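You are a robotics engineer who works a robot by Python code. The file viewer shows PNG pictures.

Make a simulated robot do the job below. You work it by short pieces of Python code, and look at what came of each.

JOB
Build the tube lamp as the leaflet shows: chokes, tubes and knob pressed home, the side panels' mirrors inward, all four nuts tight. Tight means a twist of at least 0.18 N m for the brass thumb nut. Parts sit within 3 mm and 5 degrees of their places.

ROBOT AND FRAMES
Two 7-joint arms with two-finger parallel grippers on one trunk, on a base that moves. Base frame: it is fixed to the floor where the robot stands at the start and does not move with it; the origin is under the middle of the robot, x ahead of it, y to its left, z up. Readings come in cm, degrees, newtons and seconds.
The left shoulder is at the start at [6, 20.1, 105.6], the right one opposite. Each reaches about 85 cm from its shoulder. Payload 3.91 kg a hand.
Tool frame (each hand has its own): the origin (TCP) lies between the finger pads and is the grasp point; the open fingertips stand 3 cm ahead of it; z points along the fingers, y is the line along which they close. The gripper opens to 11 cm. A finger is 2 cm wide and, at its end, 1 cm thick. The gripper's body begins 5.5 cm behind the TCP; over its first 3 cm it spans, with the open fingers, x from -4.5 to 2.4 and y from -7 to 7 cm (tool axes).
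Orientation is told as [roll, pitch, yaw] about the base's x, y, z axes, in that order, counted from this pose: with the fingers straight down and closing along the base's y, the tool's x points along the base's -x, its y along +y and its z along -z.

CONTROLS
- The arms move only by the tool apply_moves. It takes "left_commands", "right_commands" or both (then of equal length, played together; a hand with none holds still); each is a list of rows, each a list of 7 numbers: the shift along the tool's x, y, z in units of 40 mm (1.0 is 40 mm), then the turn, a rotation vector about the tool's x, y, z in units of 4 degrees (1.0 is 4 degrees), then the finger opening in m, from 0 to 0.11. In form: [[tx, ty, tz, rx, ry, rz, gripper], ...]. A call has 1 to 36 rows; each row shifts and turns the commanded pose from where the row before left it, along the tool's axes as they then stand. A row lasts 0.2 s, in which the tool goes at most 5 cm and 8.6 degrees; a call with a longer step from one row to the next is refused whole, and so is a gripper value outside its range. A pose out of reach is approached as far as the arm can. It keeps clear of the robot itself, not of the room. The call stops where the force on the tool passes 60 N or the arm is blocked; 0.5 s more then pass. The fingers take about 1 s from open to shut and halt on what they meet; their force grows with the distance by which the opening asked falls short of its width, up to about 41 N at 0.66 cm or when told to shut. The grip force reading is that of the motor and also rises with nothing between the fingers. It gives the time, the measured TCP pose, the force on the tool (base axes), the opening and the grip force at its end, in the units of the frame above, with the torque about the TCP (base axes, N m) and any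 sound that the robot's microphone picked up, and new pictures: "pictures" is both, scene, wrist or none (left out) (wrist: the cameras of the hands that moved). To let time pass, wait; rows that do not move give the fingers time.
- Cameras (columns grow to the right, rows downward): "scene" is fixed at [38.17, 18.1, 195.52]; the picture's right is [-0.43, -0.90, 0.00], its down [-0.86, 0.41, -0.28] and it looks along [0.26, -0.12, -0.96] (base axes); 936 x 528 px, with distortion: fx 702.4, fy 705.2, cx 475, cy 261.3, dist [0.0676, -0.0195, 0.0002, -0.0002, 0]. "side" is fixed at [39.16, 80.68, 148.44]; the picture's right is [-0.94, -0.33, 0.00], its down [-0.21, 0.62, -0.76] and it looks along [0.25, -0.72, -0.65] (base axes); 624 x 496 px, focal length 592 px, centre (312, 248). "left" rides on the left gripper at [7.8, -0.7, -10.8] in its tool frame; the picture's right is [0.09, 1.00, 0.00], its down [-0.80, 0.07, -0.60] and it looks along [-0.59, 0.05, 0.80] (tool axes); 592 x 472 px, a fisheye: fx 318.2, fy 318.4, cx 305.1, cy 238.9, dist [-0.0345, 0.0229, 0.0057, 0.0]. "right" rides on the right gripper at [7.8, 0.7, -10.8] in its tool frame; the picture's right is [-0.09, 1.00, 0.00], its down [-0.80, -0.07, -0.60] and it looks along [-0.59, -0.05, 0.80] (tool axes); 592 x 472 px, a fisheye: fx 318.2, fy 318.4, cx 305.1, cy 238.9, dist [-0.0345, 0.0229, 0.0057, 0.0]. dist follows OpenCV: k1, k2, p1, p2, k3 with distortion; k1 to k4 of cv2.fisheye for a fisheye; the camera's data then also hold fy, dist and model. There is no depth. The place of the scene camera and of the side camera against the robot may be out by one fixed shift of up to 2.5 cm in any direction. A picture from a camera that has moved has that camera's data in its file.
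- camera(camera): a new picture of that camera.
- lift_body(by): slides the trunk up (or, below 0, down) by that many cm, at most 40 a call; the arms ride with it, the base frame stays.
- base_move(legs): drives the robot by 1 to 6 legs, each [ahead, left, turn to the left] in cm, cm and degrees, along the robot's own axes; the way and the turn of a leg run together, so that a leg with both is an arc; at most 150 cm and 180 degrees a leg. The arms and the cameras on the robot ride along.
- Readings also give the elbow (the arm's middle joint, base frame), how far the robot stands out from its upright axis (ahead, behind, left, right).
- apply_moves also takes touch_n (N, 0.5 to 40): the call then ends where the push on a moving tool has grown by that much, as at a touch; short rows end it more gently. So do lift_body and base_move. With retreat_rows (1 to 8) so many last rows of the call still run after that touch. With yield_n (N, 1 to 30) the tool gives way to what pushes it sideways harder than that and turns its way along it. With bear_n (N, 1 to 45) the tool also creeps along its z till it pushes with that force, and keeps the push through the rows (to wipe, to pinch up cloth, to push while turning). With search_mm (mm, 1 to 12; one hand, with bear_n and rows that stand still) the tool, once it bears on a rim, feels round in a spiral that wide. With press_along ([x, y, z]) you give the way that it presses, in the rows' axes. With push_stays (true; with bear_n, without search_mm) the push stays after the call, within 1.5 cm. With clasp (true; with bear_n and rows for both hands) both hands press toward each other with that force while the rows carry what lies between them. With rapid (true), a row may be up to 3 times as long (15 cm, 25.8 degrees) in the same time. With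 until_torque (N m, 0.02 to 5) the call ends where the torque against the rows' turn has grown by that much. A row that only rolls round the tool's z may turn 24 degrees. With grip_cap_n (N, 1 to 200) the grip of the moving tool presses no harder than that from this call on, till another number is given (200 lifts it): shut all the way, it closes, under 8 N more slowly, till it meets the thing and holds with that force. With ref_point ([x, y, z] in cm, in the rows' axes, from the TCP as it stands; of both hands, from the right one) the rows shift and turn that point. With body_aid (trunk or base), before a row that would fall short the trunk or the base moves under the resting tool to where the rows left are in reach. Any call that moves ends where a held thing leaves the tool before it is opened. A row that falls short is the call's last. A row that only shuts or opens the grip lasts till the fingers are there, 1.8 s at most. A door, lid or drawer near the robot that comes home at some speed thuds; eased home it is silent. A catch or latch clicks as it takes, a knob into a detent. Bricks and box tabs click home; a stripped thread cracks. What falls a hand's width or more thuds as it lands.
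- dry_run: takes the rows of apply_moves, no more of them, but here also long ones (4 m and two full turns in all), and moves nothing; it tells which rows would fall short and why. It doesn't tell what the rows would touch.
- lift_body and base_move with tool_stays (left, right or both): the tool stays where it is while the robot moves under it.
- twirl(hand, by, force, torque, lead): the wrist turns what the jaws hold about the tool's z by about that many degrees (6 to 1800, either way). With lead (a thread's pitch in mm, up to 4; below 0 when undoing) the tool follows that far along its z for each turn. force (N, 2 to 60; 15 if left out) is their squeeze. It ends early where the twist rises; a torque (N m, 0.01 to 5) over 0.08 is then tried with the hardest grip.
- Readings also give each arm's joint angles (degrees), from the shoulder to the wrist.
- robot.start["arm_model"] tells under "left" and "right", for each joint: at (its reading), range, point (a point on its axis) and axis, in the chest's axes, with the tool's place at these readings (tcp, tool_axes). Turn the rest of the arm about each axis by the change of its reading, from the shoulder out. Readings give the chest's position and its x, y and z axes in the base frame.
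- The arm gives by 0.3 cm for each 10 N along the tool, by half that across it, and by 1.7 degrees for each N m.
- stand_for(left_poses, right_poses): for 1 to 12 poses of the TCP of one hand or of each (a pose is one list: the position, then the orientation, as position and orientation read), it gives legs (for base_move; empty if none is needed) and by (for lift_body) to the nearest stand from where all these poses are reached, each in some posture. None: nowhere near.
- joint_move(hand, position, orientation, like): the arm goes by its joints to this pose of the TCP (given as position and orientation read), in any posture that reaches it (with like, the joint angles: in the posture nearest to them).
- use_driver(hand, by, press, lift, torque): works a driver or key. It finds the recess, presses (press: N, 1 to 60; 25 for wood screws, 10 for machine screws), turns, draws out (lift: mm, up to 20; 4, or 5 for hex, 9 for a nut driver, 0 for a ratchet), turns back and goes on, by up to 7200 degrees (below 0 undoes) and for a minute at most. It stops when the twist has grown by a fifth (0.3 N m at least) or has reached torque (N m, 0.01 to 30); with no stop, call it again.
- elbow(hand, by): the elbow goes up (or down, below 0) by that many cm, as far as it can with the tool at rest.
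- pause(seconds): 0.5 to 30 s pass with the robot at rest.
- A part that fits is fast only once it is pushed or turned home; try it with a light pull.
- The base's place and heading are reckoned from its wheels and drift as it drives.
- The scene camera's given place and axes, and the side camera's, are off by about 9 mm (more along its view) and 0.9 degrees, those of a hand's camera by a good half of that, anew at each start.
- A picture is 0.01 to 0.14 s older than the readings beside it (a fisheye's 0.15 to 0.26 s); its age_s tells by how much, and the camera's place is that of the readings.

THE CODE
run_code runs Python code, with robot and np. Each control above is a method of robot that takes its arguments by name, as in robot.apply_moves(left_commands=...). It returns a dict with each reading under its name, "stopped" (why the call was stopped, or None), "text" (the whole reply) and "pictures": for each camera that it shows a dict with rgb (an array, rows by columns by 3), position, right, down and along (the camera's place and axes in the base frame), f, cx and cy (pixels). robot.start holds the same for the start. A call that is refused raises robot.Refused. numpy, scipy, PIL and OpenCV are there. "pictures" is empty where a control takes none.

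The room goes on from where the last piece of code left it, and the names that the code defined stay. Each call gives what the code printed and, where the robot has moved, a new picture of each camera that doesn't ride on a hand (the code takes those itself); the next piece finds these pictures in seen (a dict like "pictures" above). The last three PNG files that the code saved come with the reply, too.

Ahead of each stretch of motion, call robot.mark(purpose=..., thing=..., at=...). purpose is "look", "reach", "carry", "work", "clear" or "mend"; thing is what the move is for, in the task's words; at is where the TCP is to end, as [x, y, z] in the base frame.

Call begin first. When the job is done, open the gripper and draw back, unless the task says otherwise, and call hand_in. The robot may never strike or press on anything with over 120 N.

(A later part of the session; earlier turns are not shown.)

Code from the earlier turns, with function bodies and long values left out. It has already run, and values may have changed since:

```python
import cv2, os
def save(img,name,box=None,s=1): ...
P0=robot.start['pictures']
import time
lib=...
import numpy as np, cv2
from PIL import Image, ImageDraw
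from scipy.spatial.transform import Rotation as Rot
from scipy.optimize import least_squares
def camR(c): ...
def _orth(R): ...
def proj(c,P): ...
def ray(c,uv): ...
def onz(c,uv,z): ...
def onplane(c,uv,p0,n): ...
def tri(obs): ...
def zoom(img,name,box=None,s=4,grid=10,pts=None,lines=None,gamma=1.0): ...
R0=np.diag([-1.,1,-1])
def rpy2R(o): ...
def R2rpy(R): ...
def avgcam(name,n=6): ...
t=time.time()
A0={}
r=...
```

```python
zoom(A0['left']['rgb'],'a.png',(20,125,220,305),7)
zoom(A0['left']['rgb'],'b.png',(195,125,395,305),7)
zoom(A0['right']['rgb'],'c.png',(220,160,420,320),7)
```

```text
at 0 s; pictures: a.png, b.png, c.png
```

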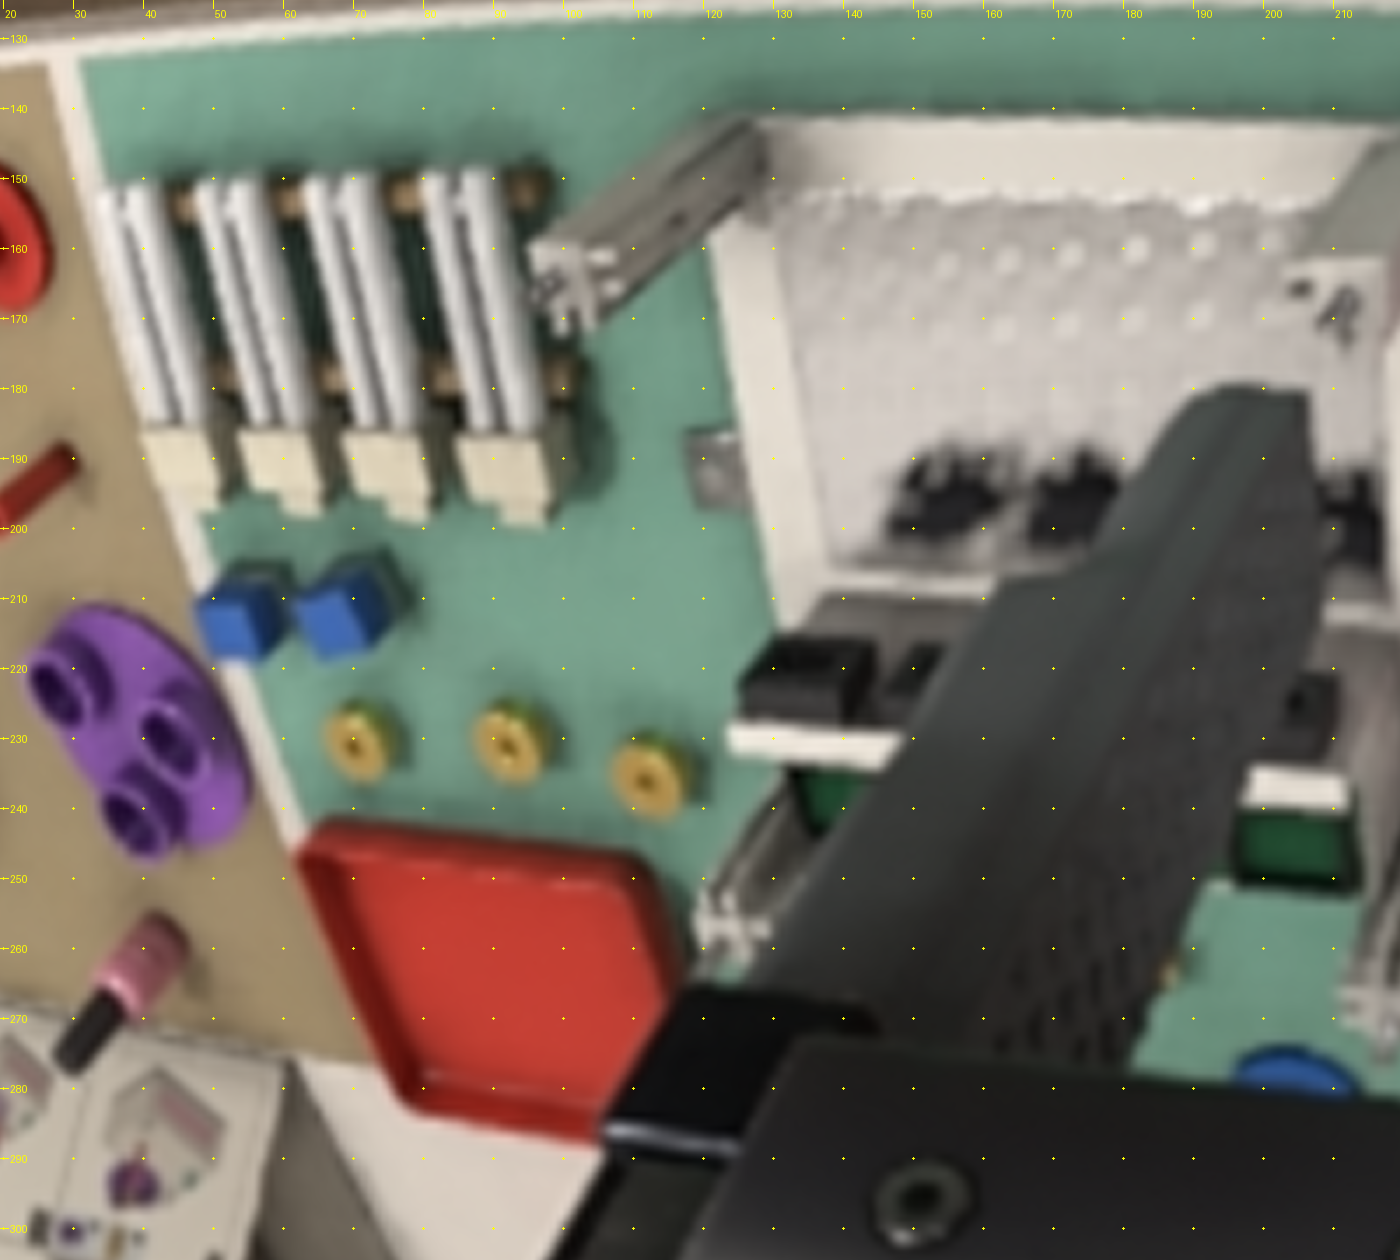

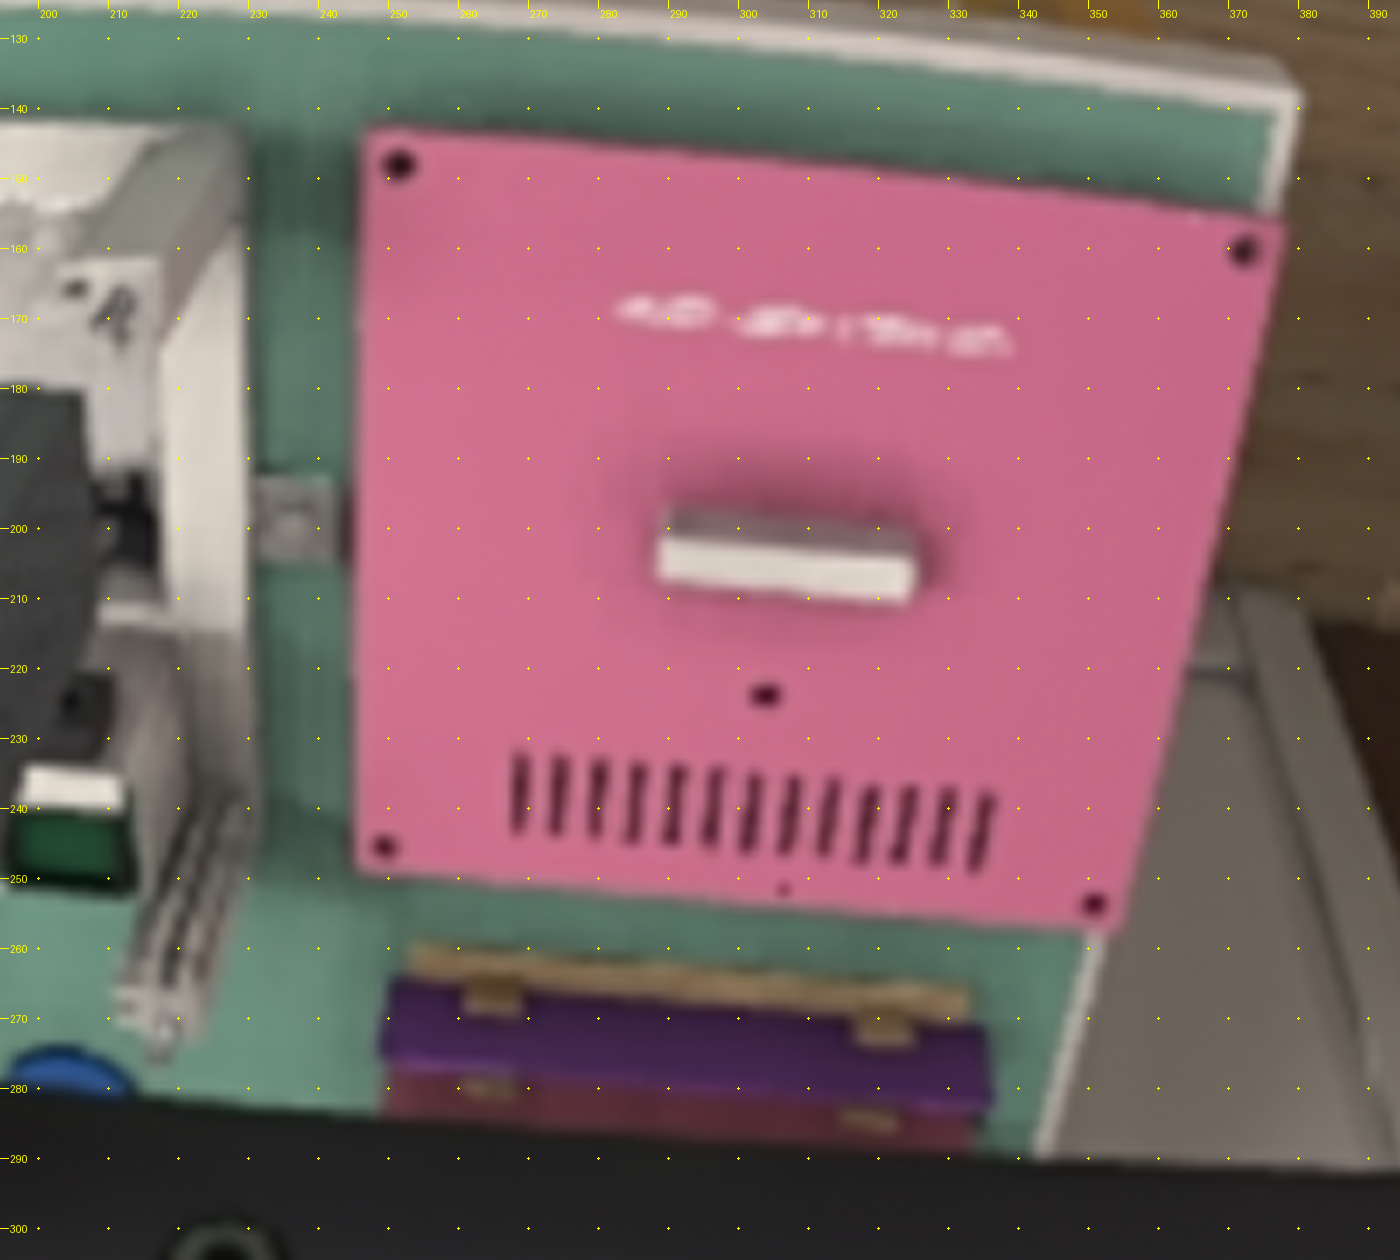

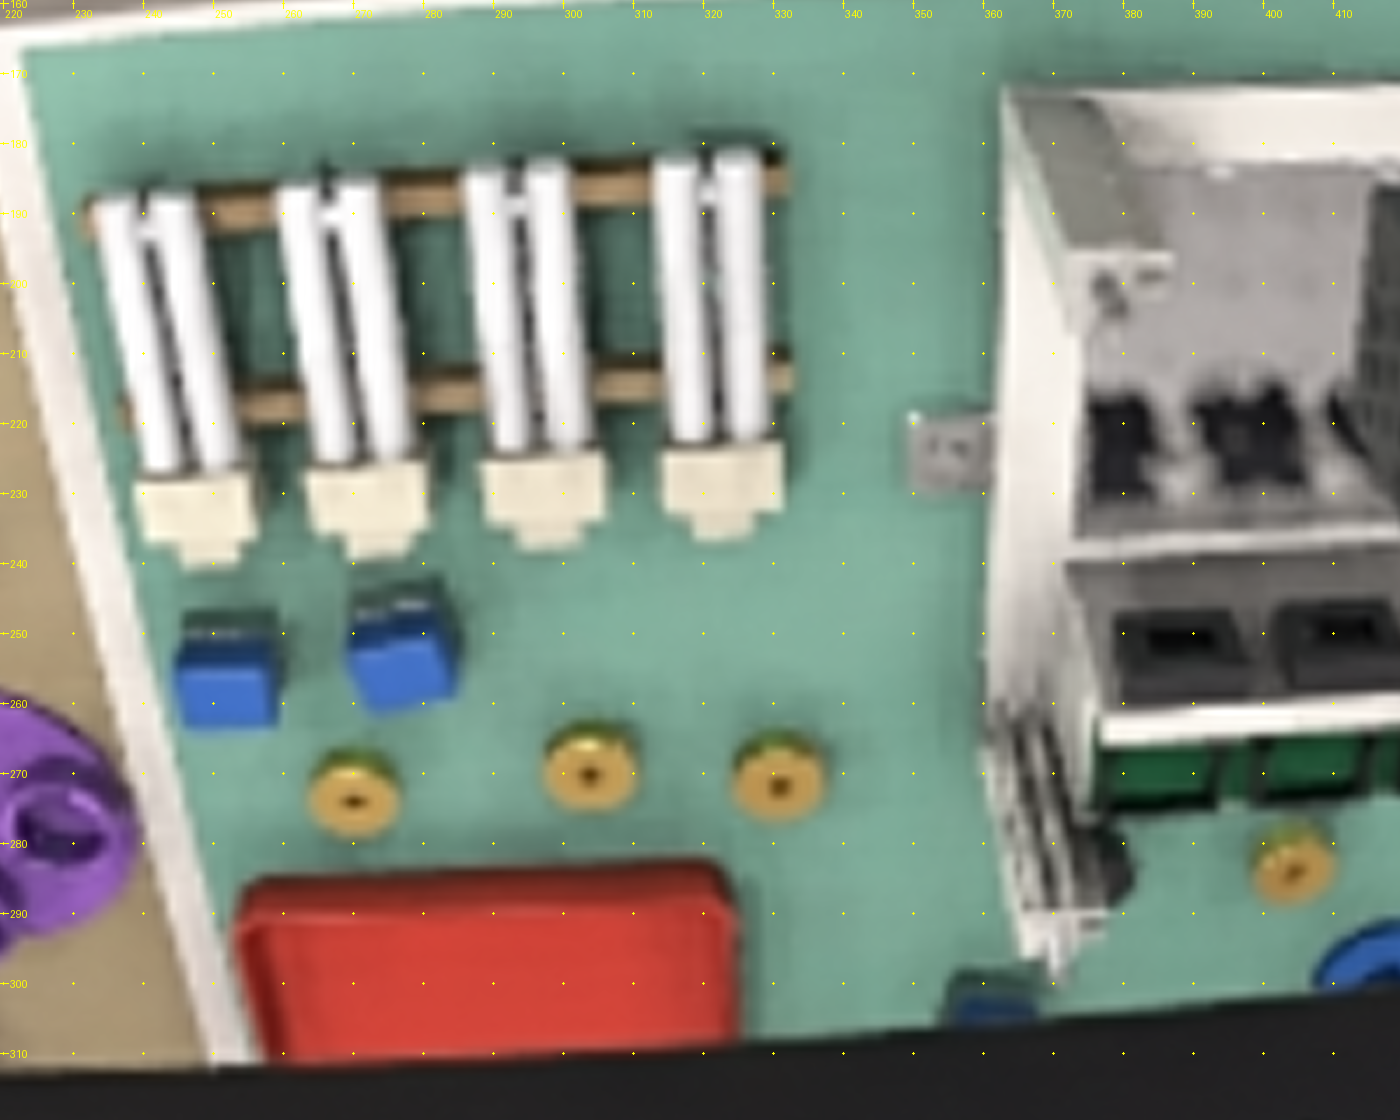

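```python
zoom(A0['right']['rgb'],'a.png',(390,150,590,320),7)
zoom(A0['scene']['rgb'],'b.png',(195,210,415,490),5)
zoom(A0['scene']['rgb'],'c.png',(490,180,690,360),7)
```

```text
at 0 s; pictures: a.png, b.png, c.png
```

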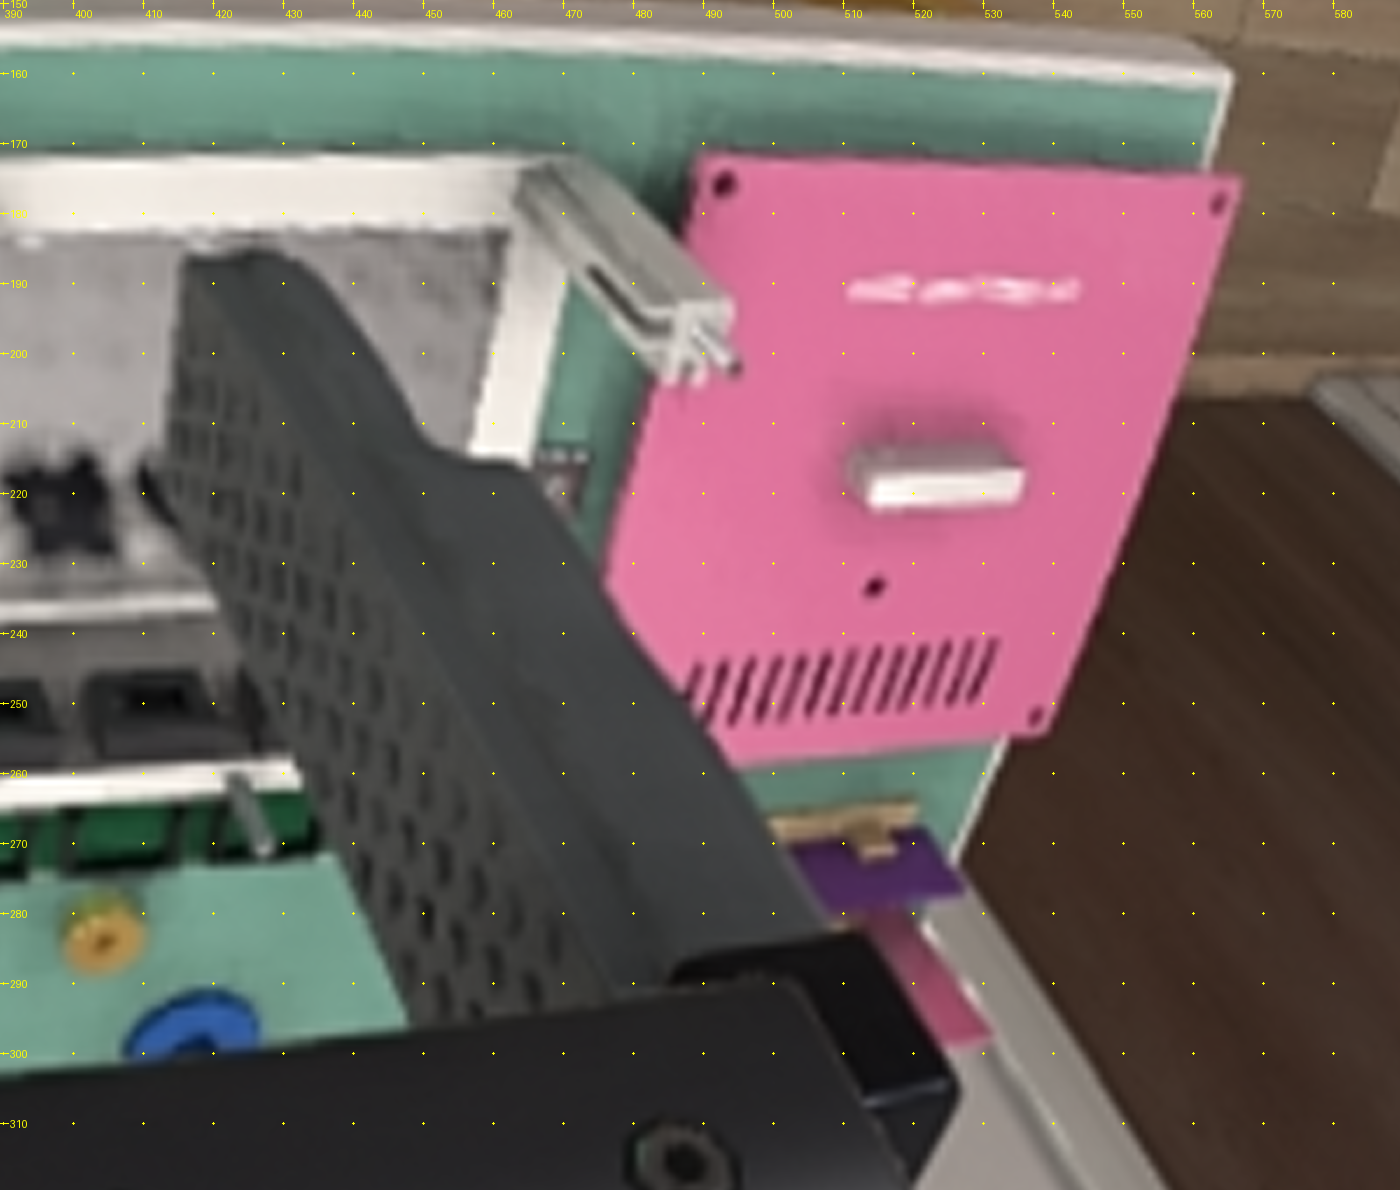

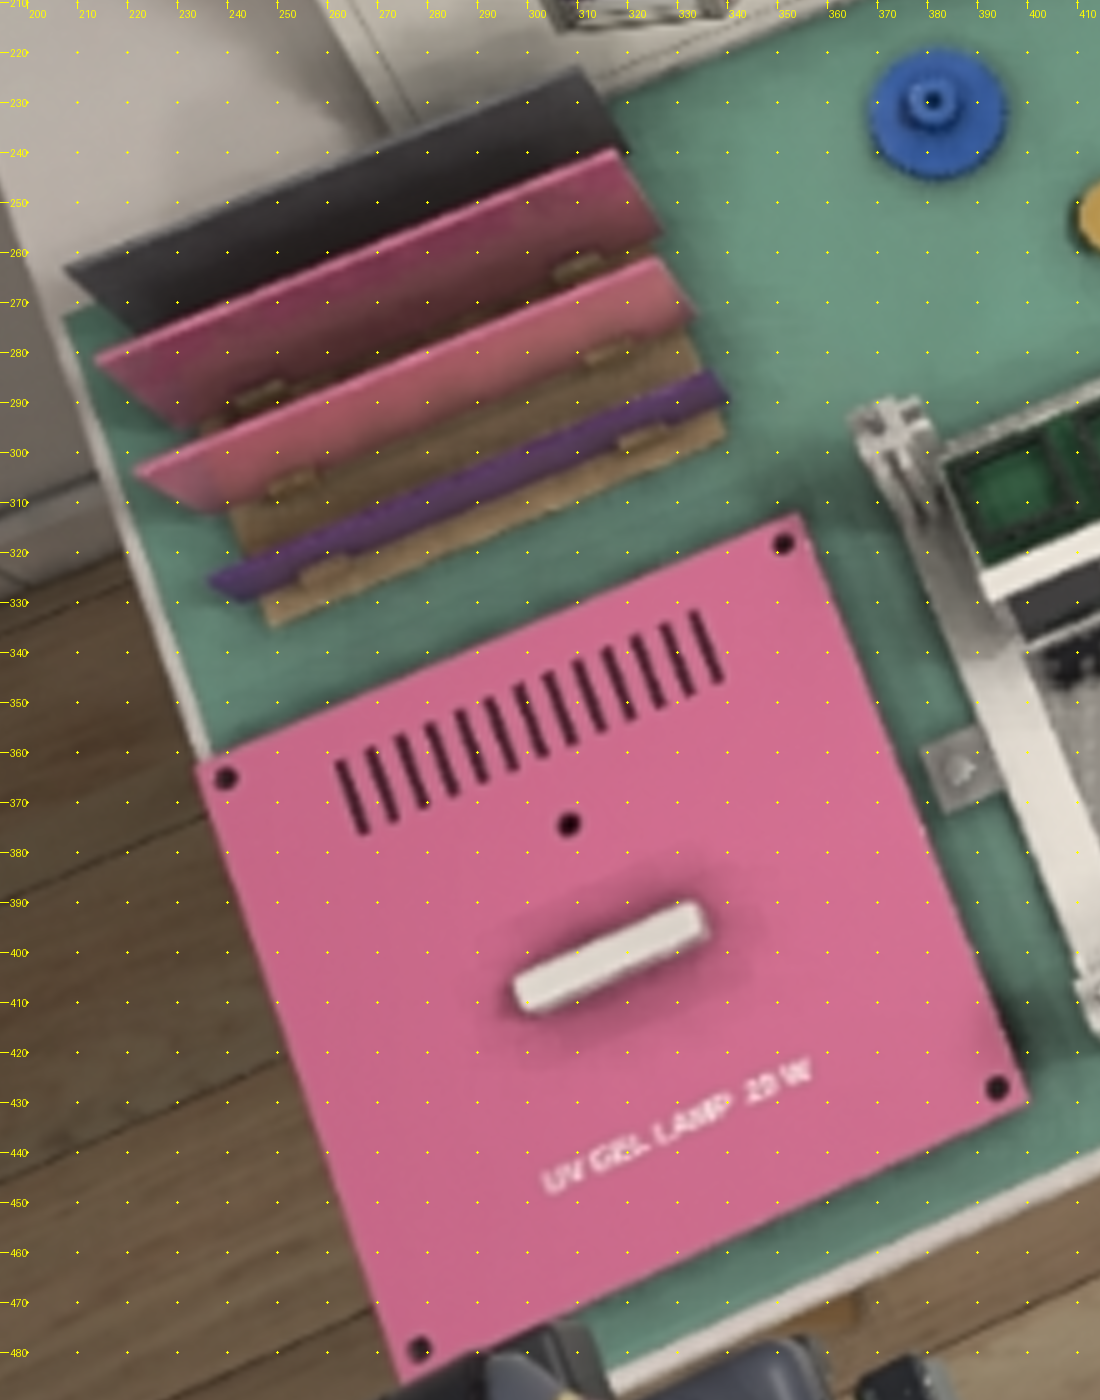

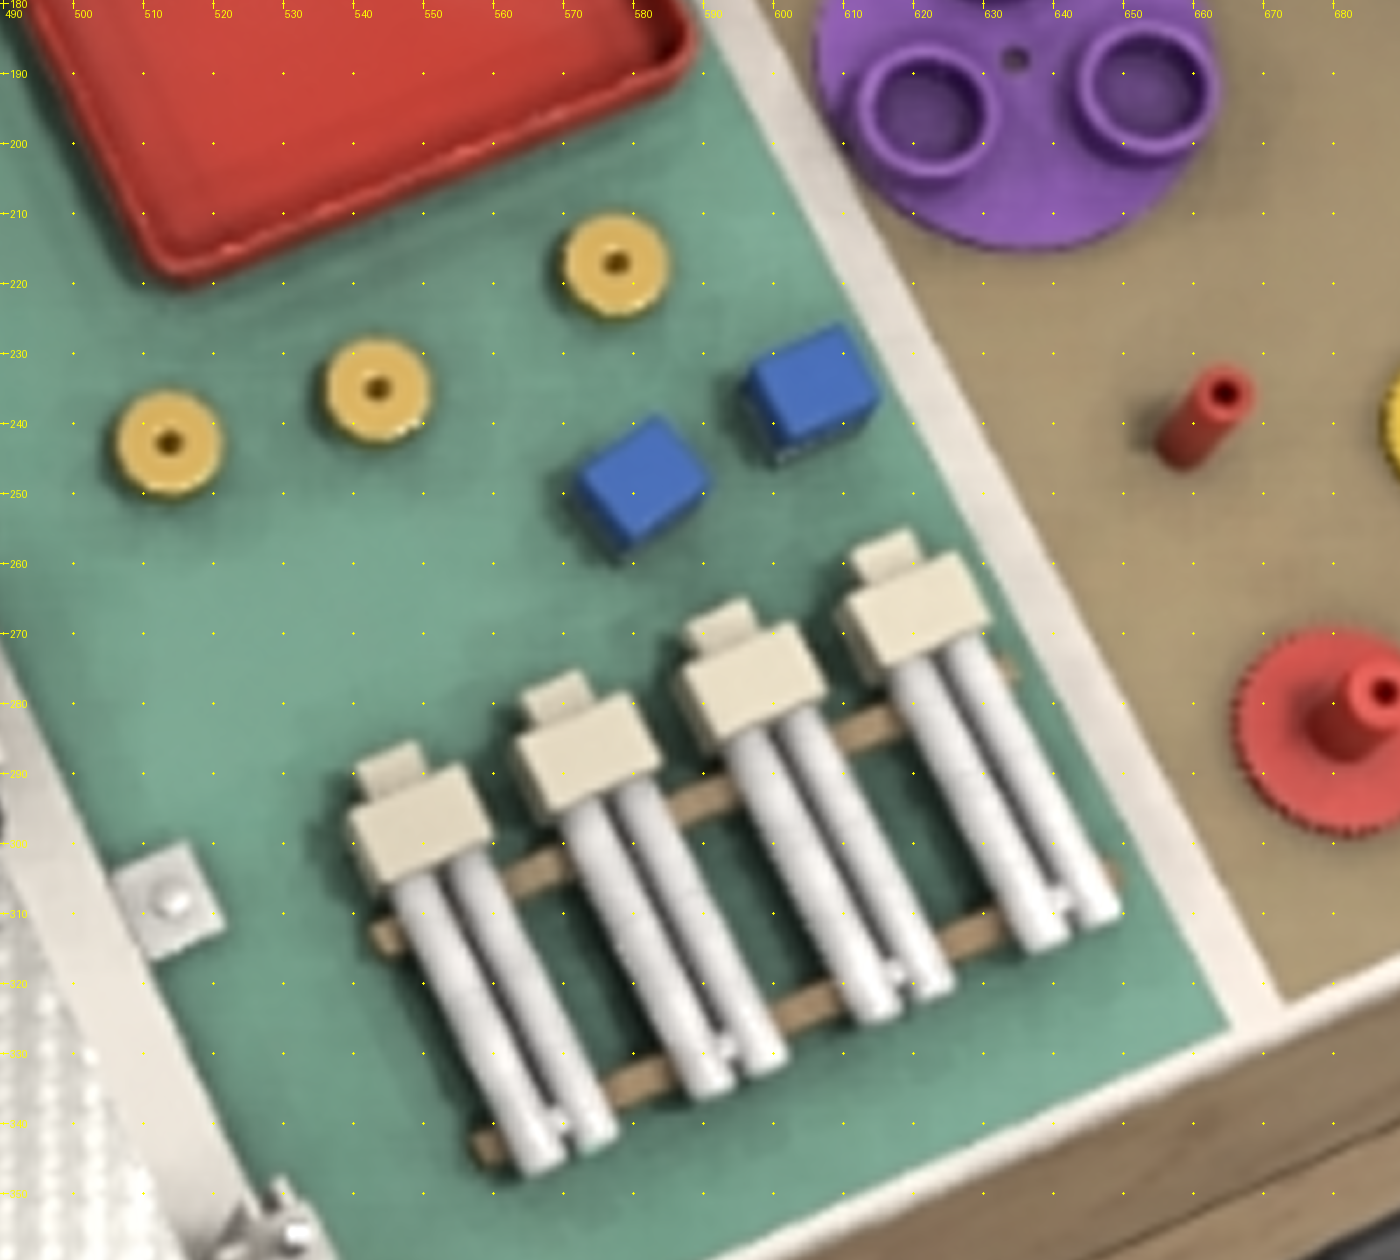

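```python
zoom(A0['side']['rgb'],'a.png',(55,250,235,420),8)
zoom(A0['side']['rgb'],'b.png',(160,300,380,496),6)
zoom(A0['side']['rgb'],'c.png',(270,60,440,240),8)
```

```text
at 0 s; pictures: a.png, b.png, c.png
```

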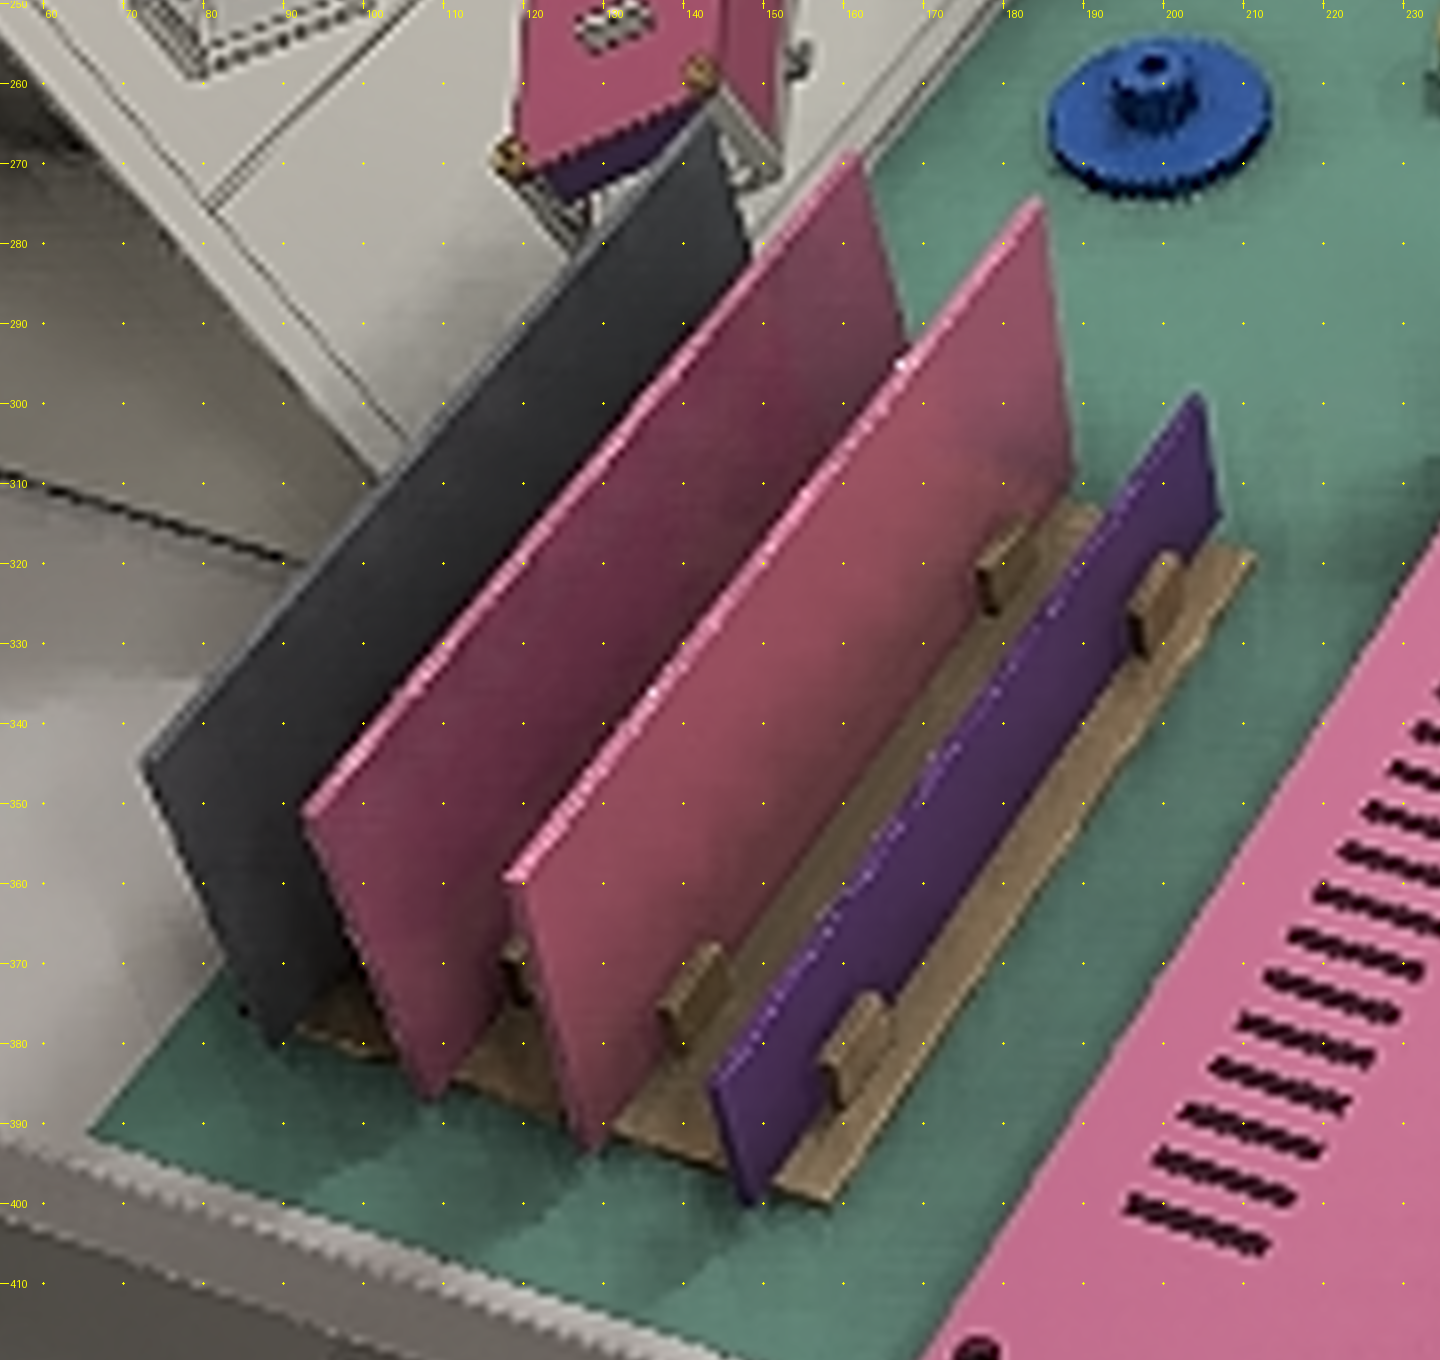

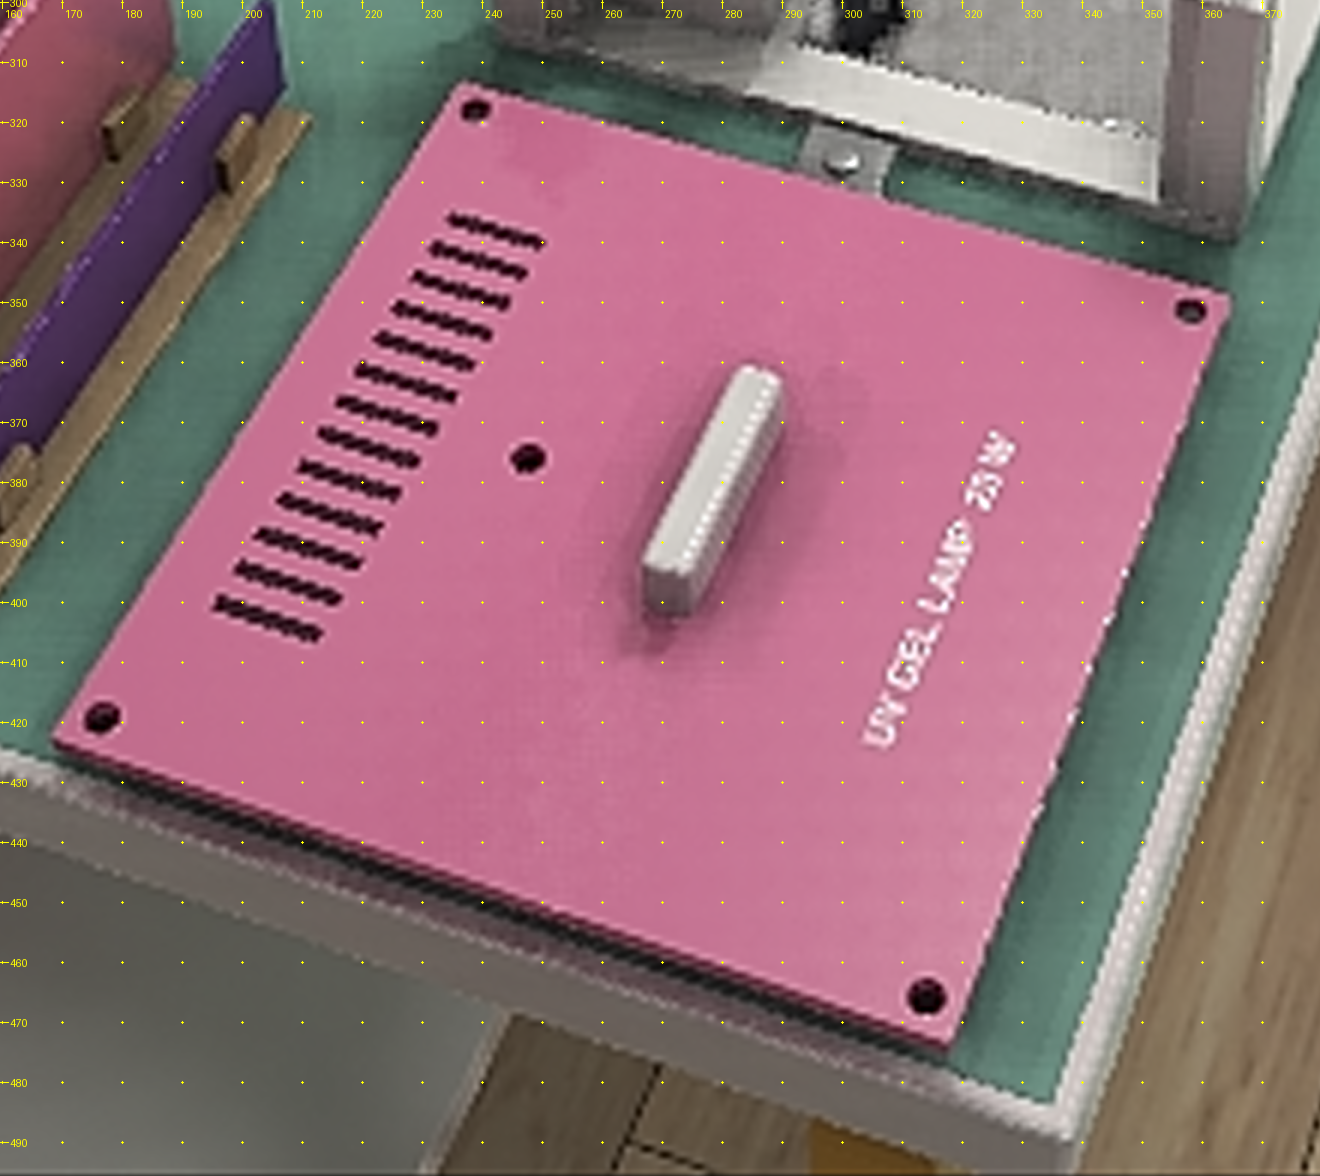

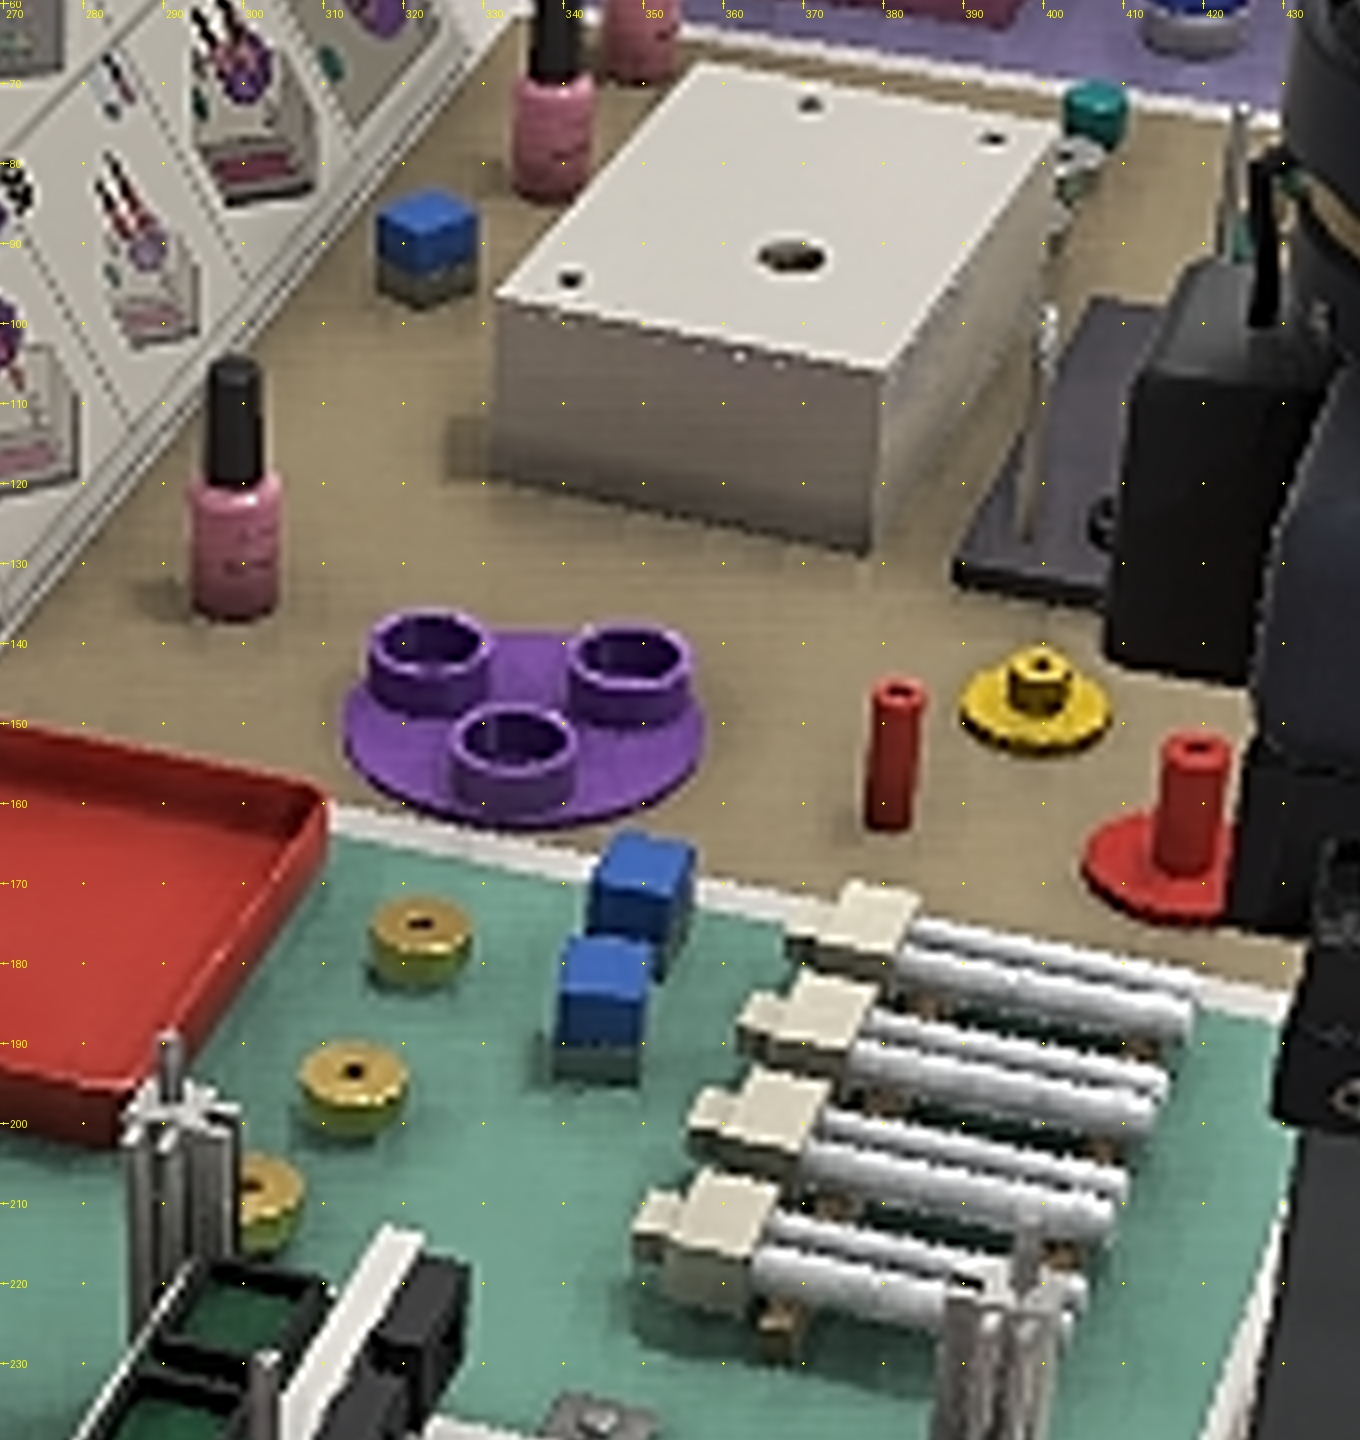

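```python
lib2='''
def dark(img,uv,r=3.5,bright=False,ch=None):
    g=img.astype(float).mean(2) if ch is None else img[...,ch].astype(float)
    if bright: g=-g
    u,v=uv
    for it in range(6):
        x0,y0=int(round(u-r-3)),int(round(v-r-3));n=int(2*r+7)
        yy,xx=np.mgrid[y0:y0+n,x0:x0+n];p=g[y0:y0+n,x0:x0+n]
        d=np.hypot(xx-u,yy-v)
        bg=np.median(p[(d>r-0.5)&(d<r+1.2)])
        w=np.clip(bg-p,0,None)*(d<=r); w=np.clip(w-0.25*w.max(),0,None)
        u,v=(w*xx).sum()/w.sum(),(w*yy).sum()/w.sum()
    return np.array([u,v])
def adj(c,x):
    c=dict(c);R=camR(c);R=_orth(R)
    c['position']=np.array(c['position'])+R.T@np.array(x[:3])
    R2=Rot.from_rotvec(np.radians(x[3:6])).as_matrix().T@R
    c['right'],c['down'],c['along']=R2
    return c
'''
open('lib.py','a').write(lib2);exec(lib2)
for n in A0: print(n,A0[n]['position'],A0[n]['along'])
raw={
'scene':{'LFR':(351.2,318.2),'LFL':(239.7,365.2),'LNR':(394,427.1),'LNL':(278.5,479.3),'LC':(308.3,374.4),'N1':(417.9,252.6),'N2':(513.7,242.8),'N3':(543.5,235.1),'N4':(577.6,217.1),'gear':(381.2,229.6),'spacer':(664.6,235.6),'H1':(711.4,123.9),'H2':(795.1,109.1),'H3':(811.1,139.1),'ygear':(701.8,238.4),'rgear':(687.2,278.3)},
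'side':{'LFR':(238.7,317.9),'LNR':(358,351.3),'LFL':(176.6,419.2),'LNL':(314,465.8),'LC':(247.5,375.9),'N1':(242,252.4),'N2':(301,207.8),'N3':(313.8,193.5),'N4':(322.2,175),'gear':(198.7,257.6),'spacer':(382,145.9),'H1':(340.9,94.5),'H2':(370.9,72.6),'H3':(393.7,76.8),'ygear':(399.8,142.7),'rgear':(419,152.9)},
'left':{'LNR':(251.6,148.1),'LNL':(372.3,160.4),'LFR':(249.5,245.5),'LFL':(350.8,253.7),'LC':(303.9,223.9),'N2':(111.7,236),'N3':(92,231.2),'N4':(70,231.2)},
'right':{'LNR':(493,175.9),'LNL':(563.5,178.6),'LFL':(537.5,251.9),'LC':(514.5,233.3),'N1':(404.5,284),'N2':(331,271.8),'N3':(303.8,270.2),'N4':(270.2,274),'H1':(97.5,295.3),'H3':(87.4,276.3)}}
OBS=[] # (view name, point name, uv)
VIEWS={n+'0':(n,A0[n]) for n in A0}
for n in raw:
    for k,uv in raw[n].items():
        if k.startswith('L') or (k.startswith('N') and n=='scene') or k.startswith('H'):
            q=dark(A0[n]['rgb'],uv,3.6 if k[0]=='L' else 2.8,ch=0)
        else: q=np.array(uv)
        if np.linalg.norm(q-uv)>0.5: print(n,k,uv,q)
        OBS.append((n+'0',k,q))
OBS=[o for o in OBS if not(o[0]=='right0' and o[1][0]=='H')]
extra={'scene0':{'matFL':(207.3,272.7),'matNR':(665.3,326),'pin':(440.1,302.3),'scrL':(386.8,363.3),'scrR':(514.2,308.4),'lidNR':(400.3,429.6),'lidFR':(354.3,312.2)},
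'side0':{'matFL':(65.3,391.2),'matNL':(335.3,484),'pin':(302.9,229.3),'scrL':(299.9,326.2),'scrR':(344.5,237.2),'lidNR':(364.8,348.8),'lidFR':(236.3,312.9)},
'left0':{'matNL':(376.8,140.5),'matNR':(30.8,132.8),'lidNR':(246.2,142.5),'lidFR':(245.2,249)},
'right0':{'matNL':(563.6,162),'matNR':(222.5,166.5),'pin':(427.5,270.5),'lidNR':(489.3,171.3)}}
for v in extra:
    for k,uv in extra[v].items(): OBS.append((v,k,np.array(uv)))
def bundle(OBS,VIEWS,verbose=True,viewsig=(0.1,0.1),more=None):
    names=sorted({o[1] for o in OBS if sum(p[1]==o[1] for p in OBS)>1})
    obs=[o for o in OBS if o[1] in names]
    cams=['scene','side','left','right']
    hv=[v for v in VIEWS if VIEWS[v][0] in('left','right') and any(o[0]==v for o in obs)]
    X0=[tri([(VIEWS[o[0]][1],o[2]) for o in obs if o[1]==k])[0] for k in names]
    x0=np.concatenate([np.zeros(24+6*len(hv)),np.ravel(X0)])
    byv={}
    for o in obs: byv.setdefault(o[0],[]).append(o)
    def unpack(x):
        D={c:x[6*i:6*i+6] for i,c in enumerate(cams)}
        V={v:x[24+6*i:30+6*i] for i,v in enumerate(hv)}
        Pn=dict(zip(names,x[24+6*len(hv):].reshape(-1,3)))
        return D,V,Pn
    def cam(v,D,V):
        n,c=VIEWS[v];return adj(c,D[n]+(V[v] if v in V else 0))
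    def f(x):
        D,V,Pn=unpack(x);r=[]
        for v,os_ in byv.items():
            r.append((proj(cam(v,D,V),[Pn[o[1]] for o in os_])-np.array([o[2] for o in os_])).ravel()/0.3)
        for c in cams:
            s=[1.5]*3+[0.6]*3 if c in('scene','side') else [0.3]*3+[0.35]*3
            r.append(D[c]/np.array(s))
        for v in hv: r.append(V[v]/np.array([viewsig[0]]*3+[viewsig[1]]*3))
        if more: r.append(more(D,V,Pn))
        return np.concatenate(r)
    s=least_squares(f,x0,loss='soft_l1',f_scale=2)
    D,V,Pn=unpack(s.x)
    if verbose:
        for c in cams: print(c,D[c].round(2))
        for v in hv: print(v,V[v].round(2))
        for k in names:
            print(k,Pn[k].round(2),{o[0]:(proj(cam(o[0],D,V),Pn[k])[0]-o[2]).round(1).tolist() for o in obs if o[1]==k})
    return D,V,Pn,{v:cam(v,D,V) for v in VIEWS}
D,V,Pn,C=bundle(OBS,VIEWS)
```

```text
scene [ 38.17  18.1  195.52] [ 0.2564 -0.1228 -0.9587]
side [ 39.16  80.68 148.44] [ 0.2479 -0.7163 -0.6522]
left [ 34.78  32.59 127.24] [ 0.5918  0.0505 -0.8045]
right [ 29.16  -6.26 128.16] [ 0.5909 -0.0535 -0.805 ]
right LNL (563.5, 178.6) [570.03606557 186.32295082]
right LFL (537.5, 251.9) [534.90913518 258.53503096]
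scene [-0.37 -1.97  0.43  0.32  0.05 -0.71]
side [-1.1  -0.2   0.4   0.49  0.32  0.46]
left [ 0.02  0.04 -0.46 -0.08 -0.16  0.11]
right [ 0.02 -0.13  0.34  0.15  0.05 -0.11]
left0 [ 0.    0.   -0.04 -0.01 -0.01  0.01]
right0 [ 0.   -0.01  0.03  0.01  0.   -0.01]
H1 [ 75.23 -44.11  86.07] {'scene0': [0.0, 0.0], 'side0': [-0.0, -0.0]}
H2 [ 71.58 -58.35  86.01] {'scene0': [-0.0, -0.0], 'side0': [0.0, 0.0]}
H3 [ 65.61 -57.82  85.93] {'scene0': [0.0, 0.1], 'side0': [-0.1, -0.0]}
LC [65.31 34.85 81.6 ] {'scene0': [0.0, 0.1], 'side0': [0.0, 0.1], 'left0': [-0.0, -0.0], 'right0': [-0.1, 0.3]}
LFL [71.37 44.18 81.56] {'scene0': [0.3, -0.1], 'side0': [-0.2, 0.1], 'left0': [-0.3, 0.4], 'right0': [2.0, -6.2]}
LFR [70.93 25.2  81.67] {'scene0': [-0.0, -0.0], 'side0': [0.0, 0.0], 'left0': [-0.0, 0.0]}
LNL [52.34 44.64 81.57] {'scene0': [-0.4, 0.2], 'side0': [-0.0, -0.5], 'left0': [0.3, 0.2], 'right0': [-6.2, -7.3]}
LNR [51.95 25.62 81.46] {'scene0': [-0.0, -0.0], 'side0': [-0.1, 0.0], 'left0': [-0.0, -0.2], 'right0': [0.0, 0.2]}
N1 [76.75 10.7  81.42] {'scene0': [0.0, -0.0], 'side0': [0.2, 0.3], 'right0': [-0.0, 0.4]}
N2 [71.44 -4.87 81.45] {'scene0': [0.1, 0.1], 'side0': [-0.1, -0.1], 'left0': [0.1, 0.1], 'right0': [-0.0, -0.2]}
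N3 [ 70.6  -10.14  81.41] {'scene0': [-0.0, -0.1], 'side0': [-0.0, 0.0], 'left0': [-0.2, 0.0], 'right0': [0.1, -0.1]}
N4 [ 71.03 -16.9   81.48] {'scene0': [-0.2, -0.0], 'side0': [0.0, -0.2], 'left0': [0.1, -0.1], 'right0': [-0.1, -0.1]}
gear [82.99 14.78 81.96] {'scene0': [0.0, 0.1], 'side0': [-0.1, -0.0]}
lidFR [71.69 24.39 81.73] {'scene0': [-0.2, -0.2], 'side0': [0.1, -0.1], 'left0': [0.0, -0.3]}
lidNR [51.14 24.76 81.31] {'scene0': [0.8, 0.0], 'side0': [-0.0, 0.2], 'left0': [0.1, 0.0], 'right0': [0.2, 0.4]}
matFL [88.82 44.27 80.19] {'scene0': [0.0, 0.0], 'side0': [-0.0, -0.0]}
matNL [49.43 45.15 79.72] {'side0': [-0.0, 0.1], 'left0': [-0.1, -0.3], 'right0': [0.1, 0.5]}
matNR [ 48.16 -21.74  79.94] {'scene0': [0.0, -0.0], 'left0': [-0.0, 0.1], 'right0': [0.0, -0.1]}
pin [65.24 11.35 89.96] {'scene0': [-0.2, 0.1], 'side0': [0.1, 0.0], 'right0': [-0.2, 0.2]}
rgear [ 53.33 -27.56  83.9 ] {'scene0': [-0.0, -0.1], 'side0': [0.1, 0.0]}
scrL [61.86 22.83 80.47] {'scene0': [-0.0, -0.0], 'side0': [0.0, 0.0]}
scrR [61.34 -0.09 80.48] {'scene0': [-0.1, -0.2], 'side0': [0.2, 0.1]}
spacer [ 61.3  -27.83  83.95] {'scene0': [0.0, 0.0], 'side0': [-0.0, -0.0]}
ygear [ 58.64 -34.2   81.7 ] {'scene0': [0.0, 0.1], 'side0': [-0.1, -0.0]}
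at 0 s; pictures: none, as the robot has not moved
```

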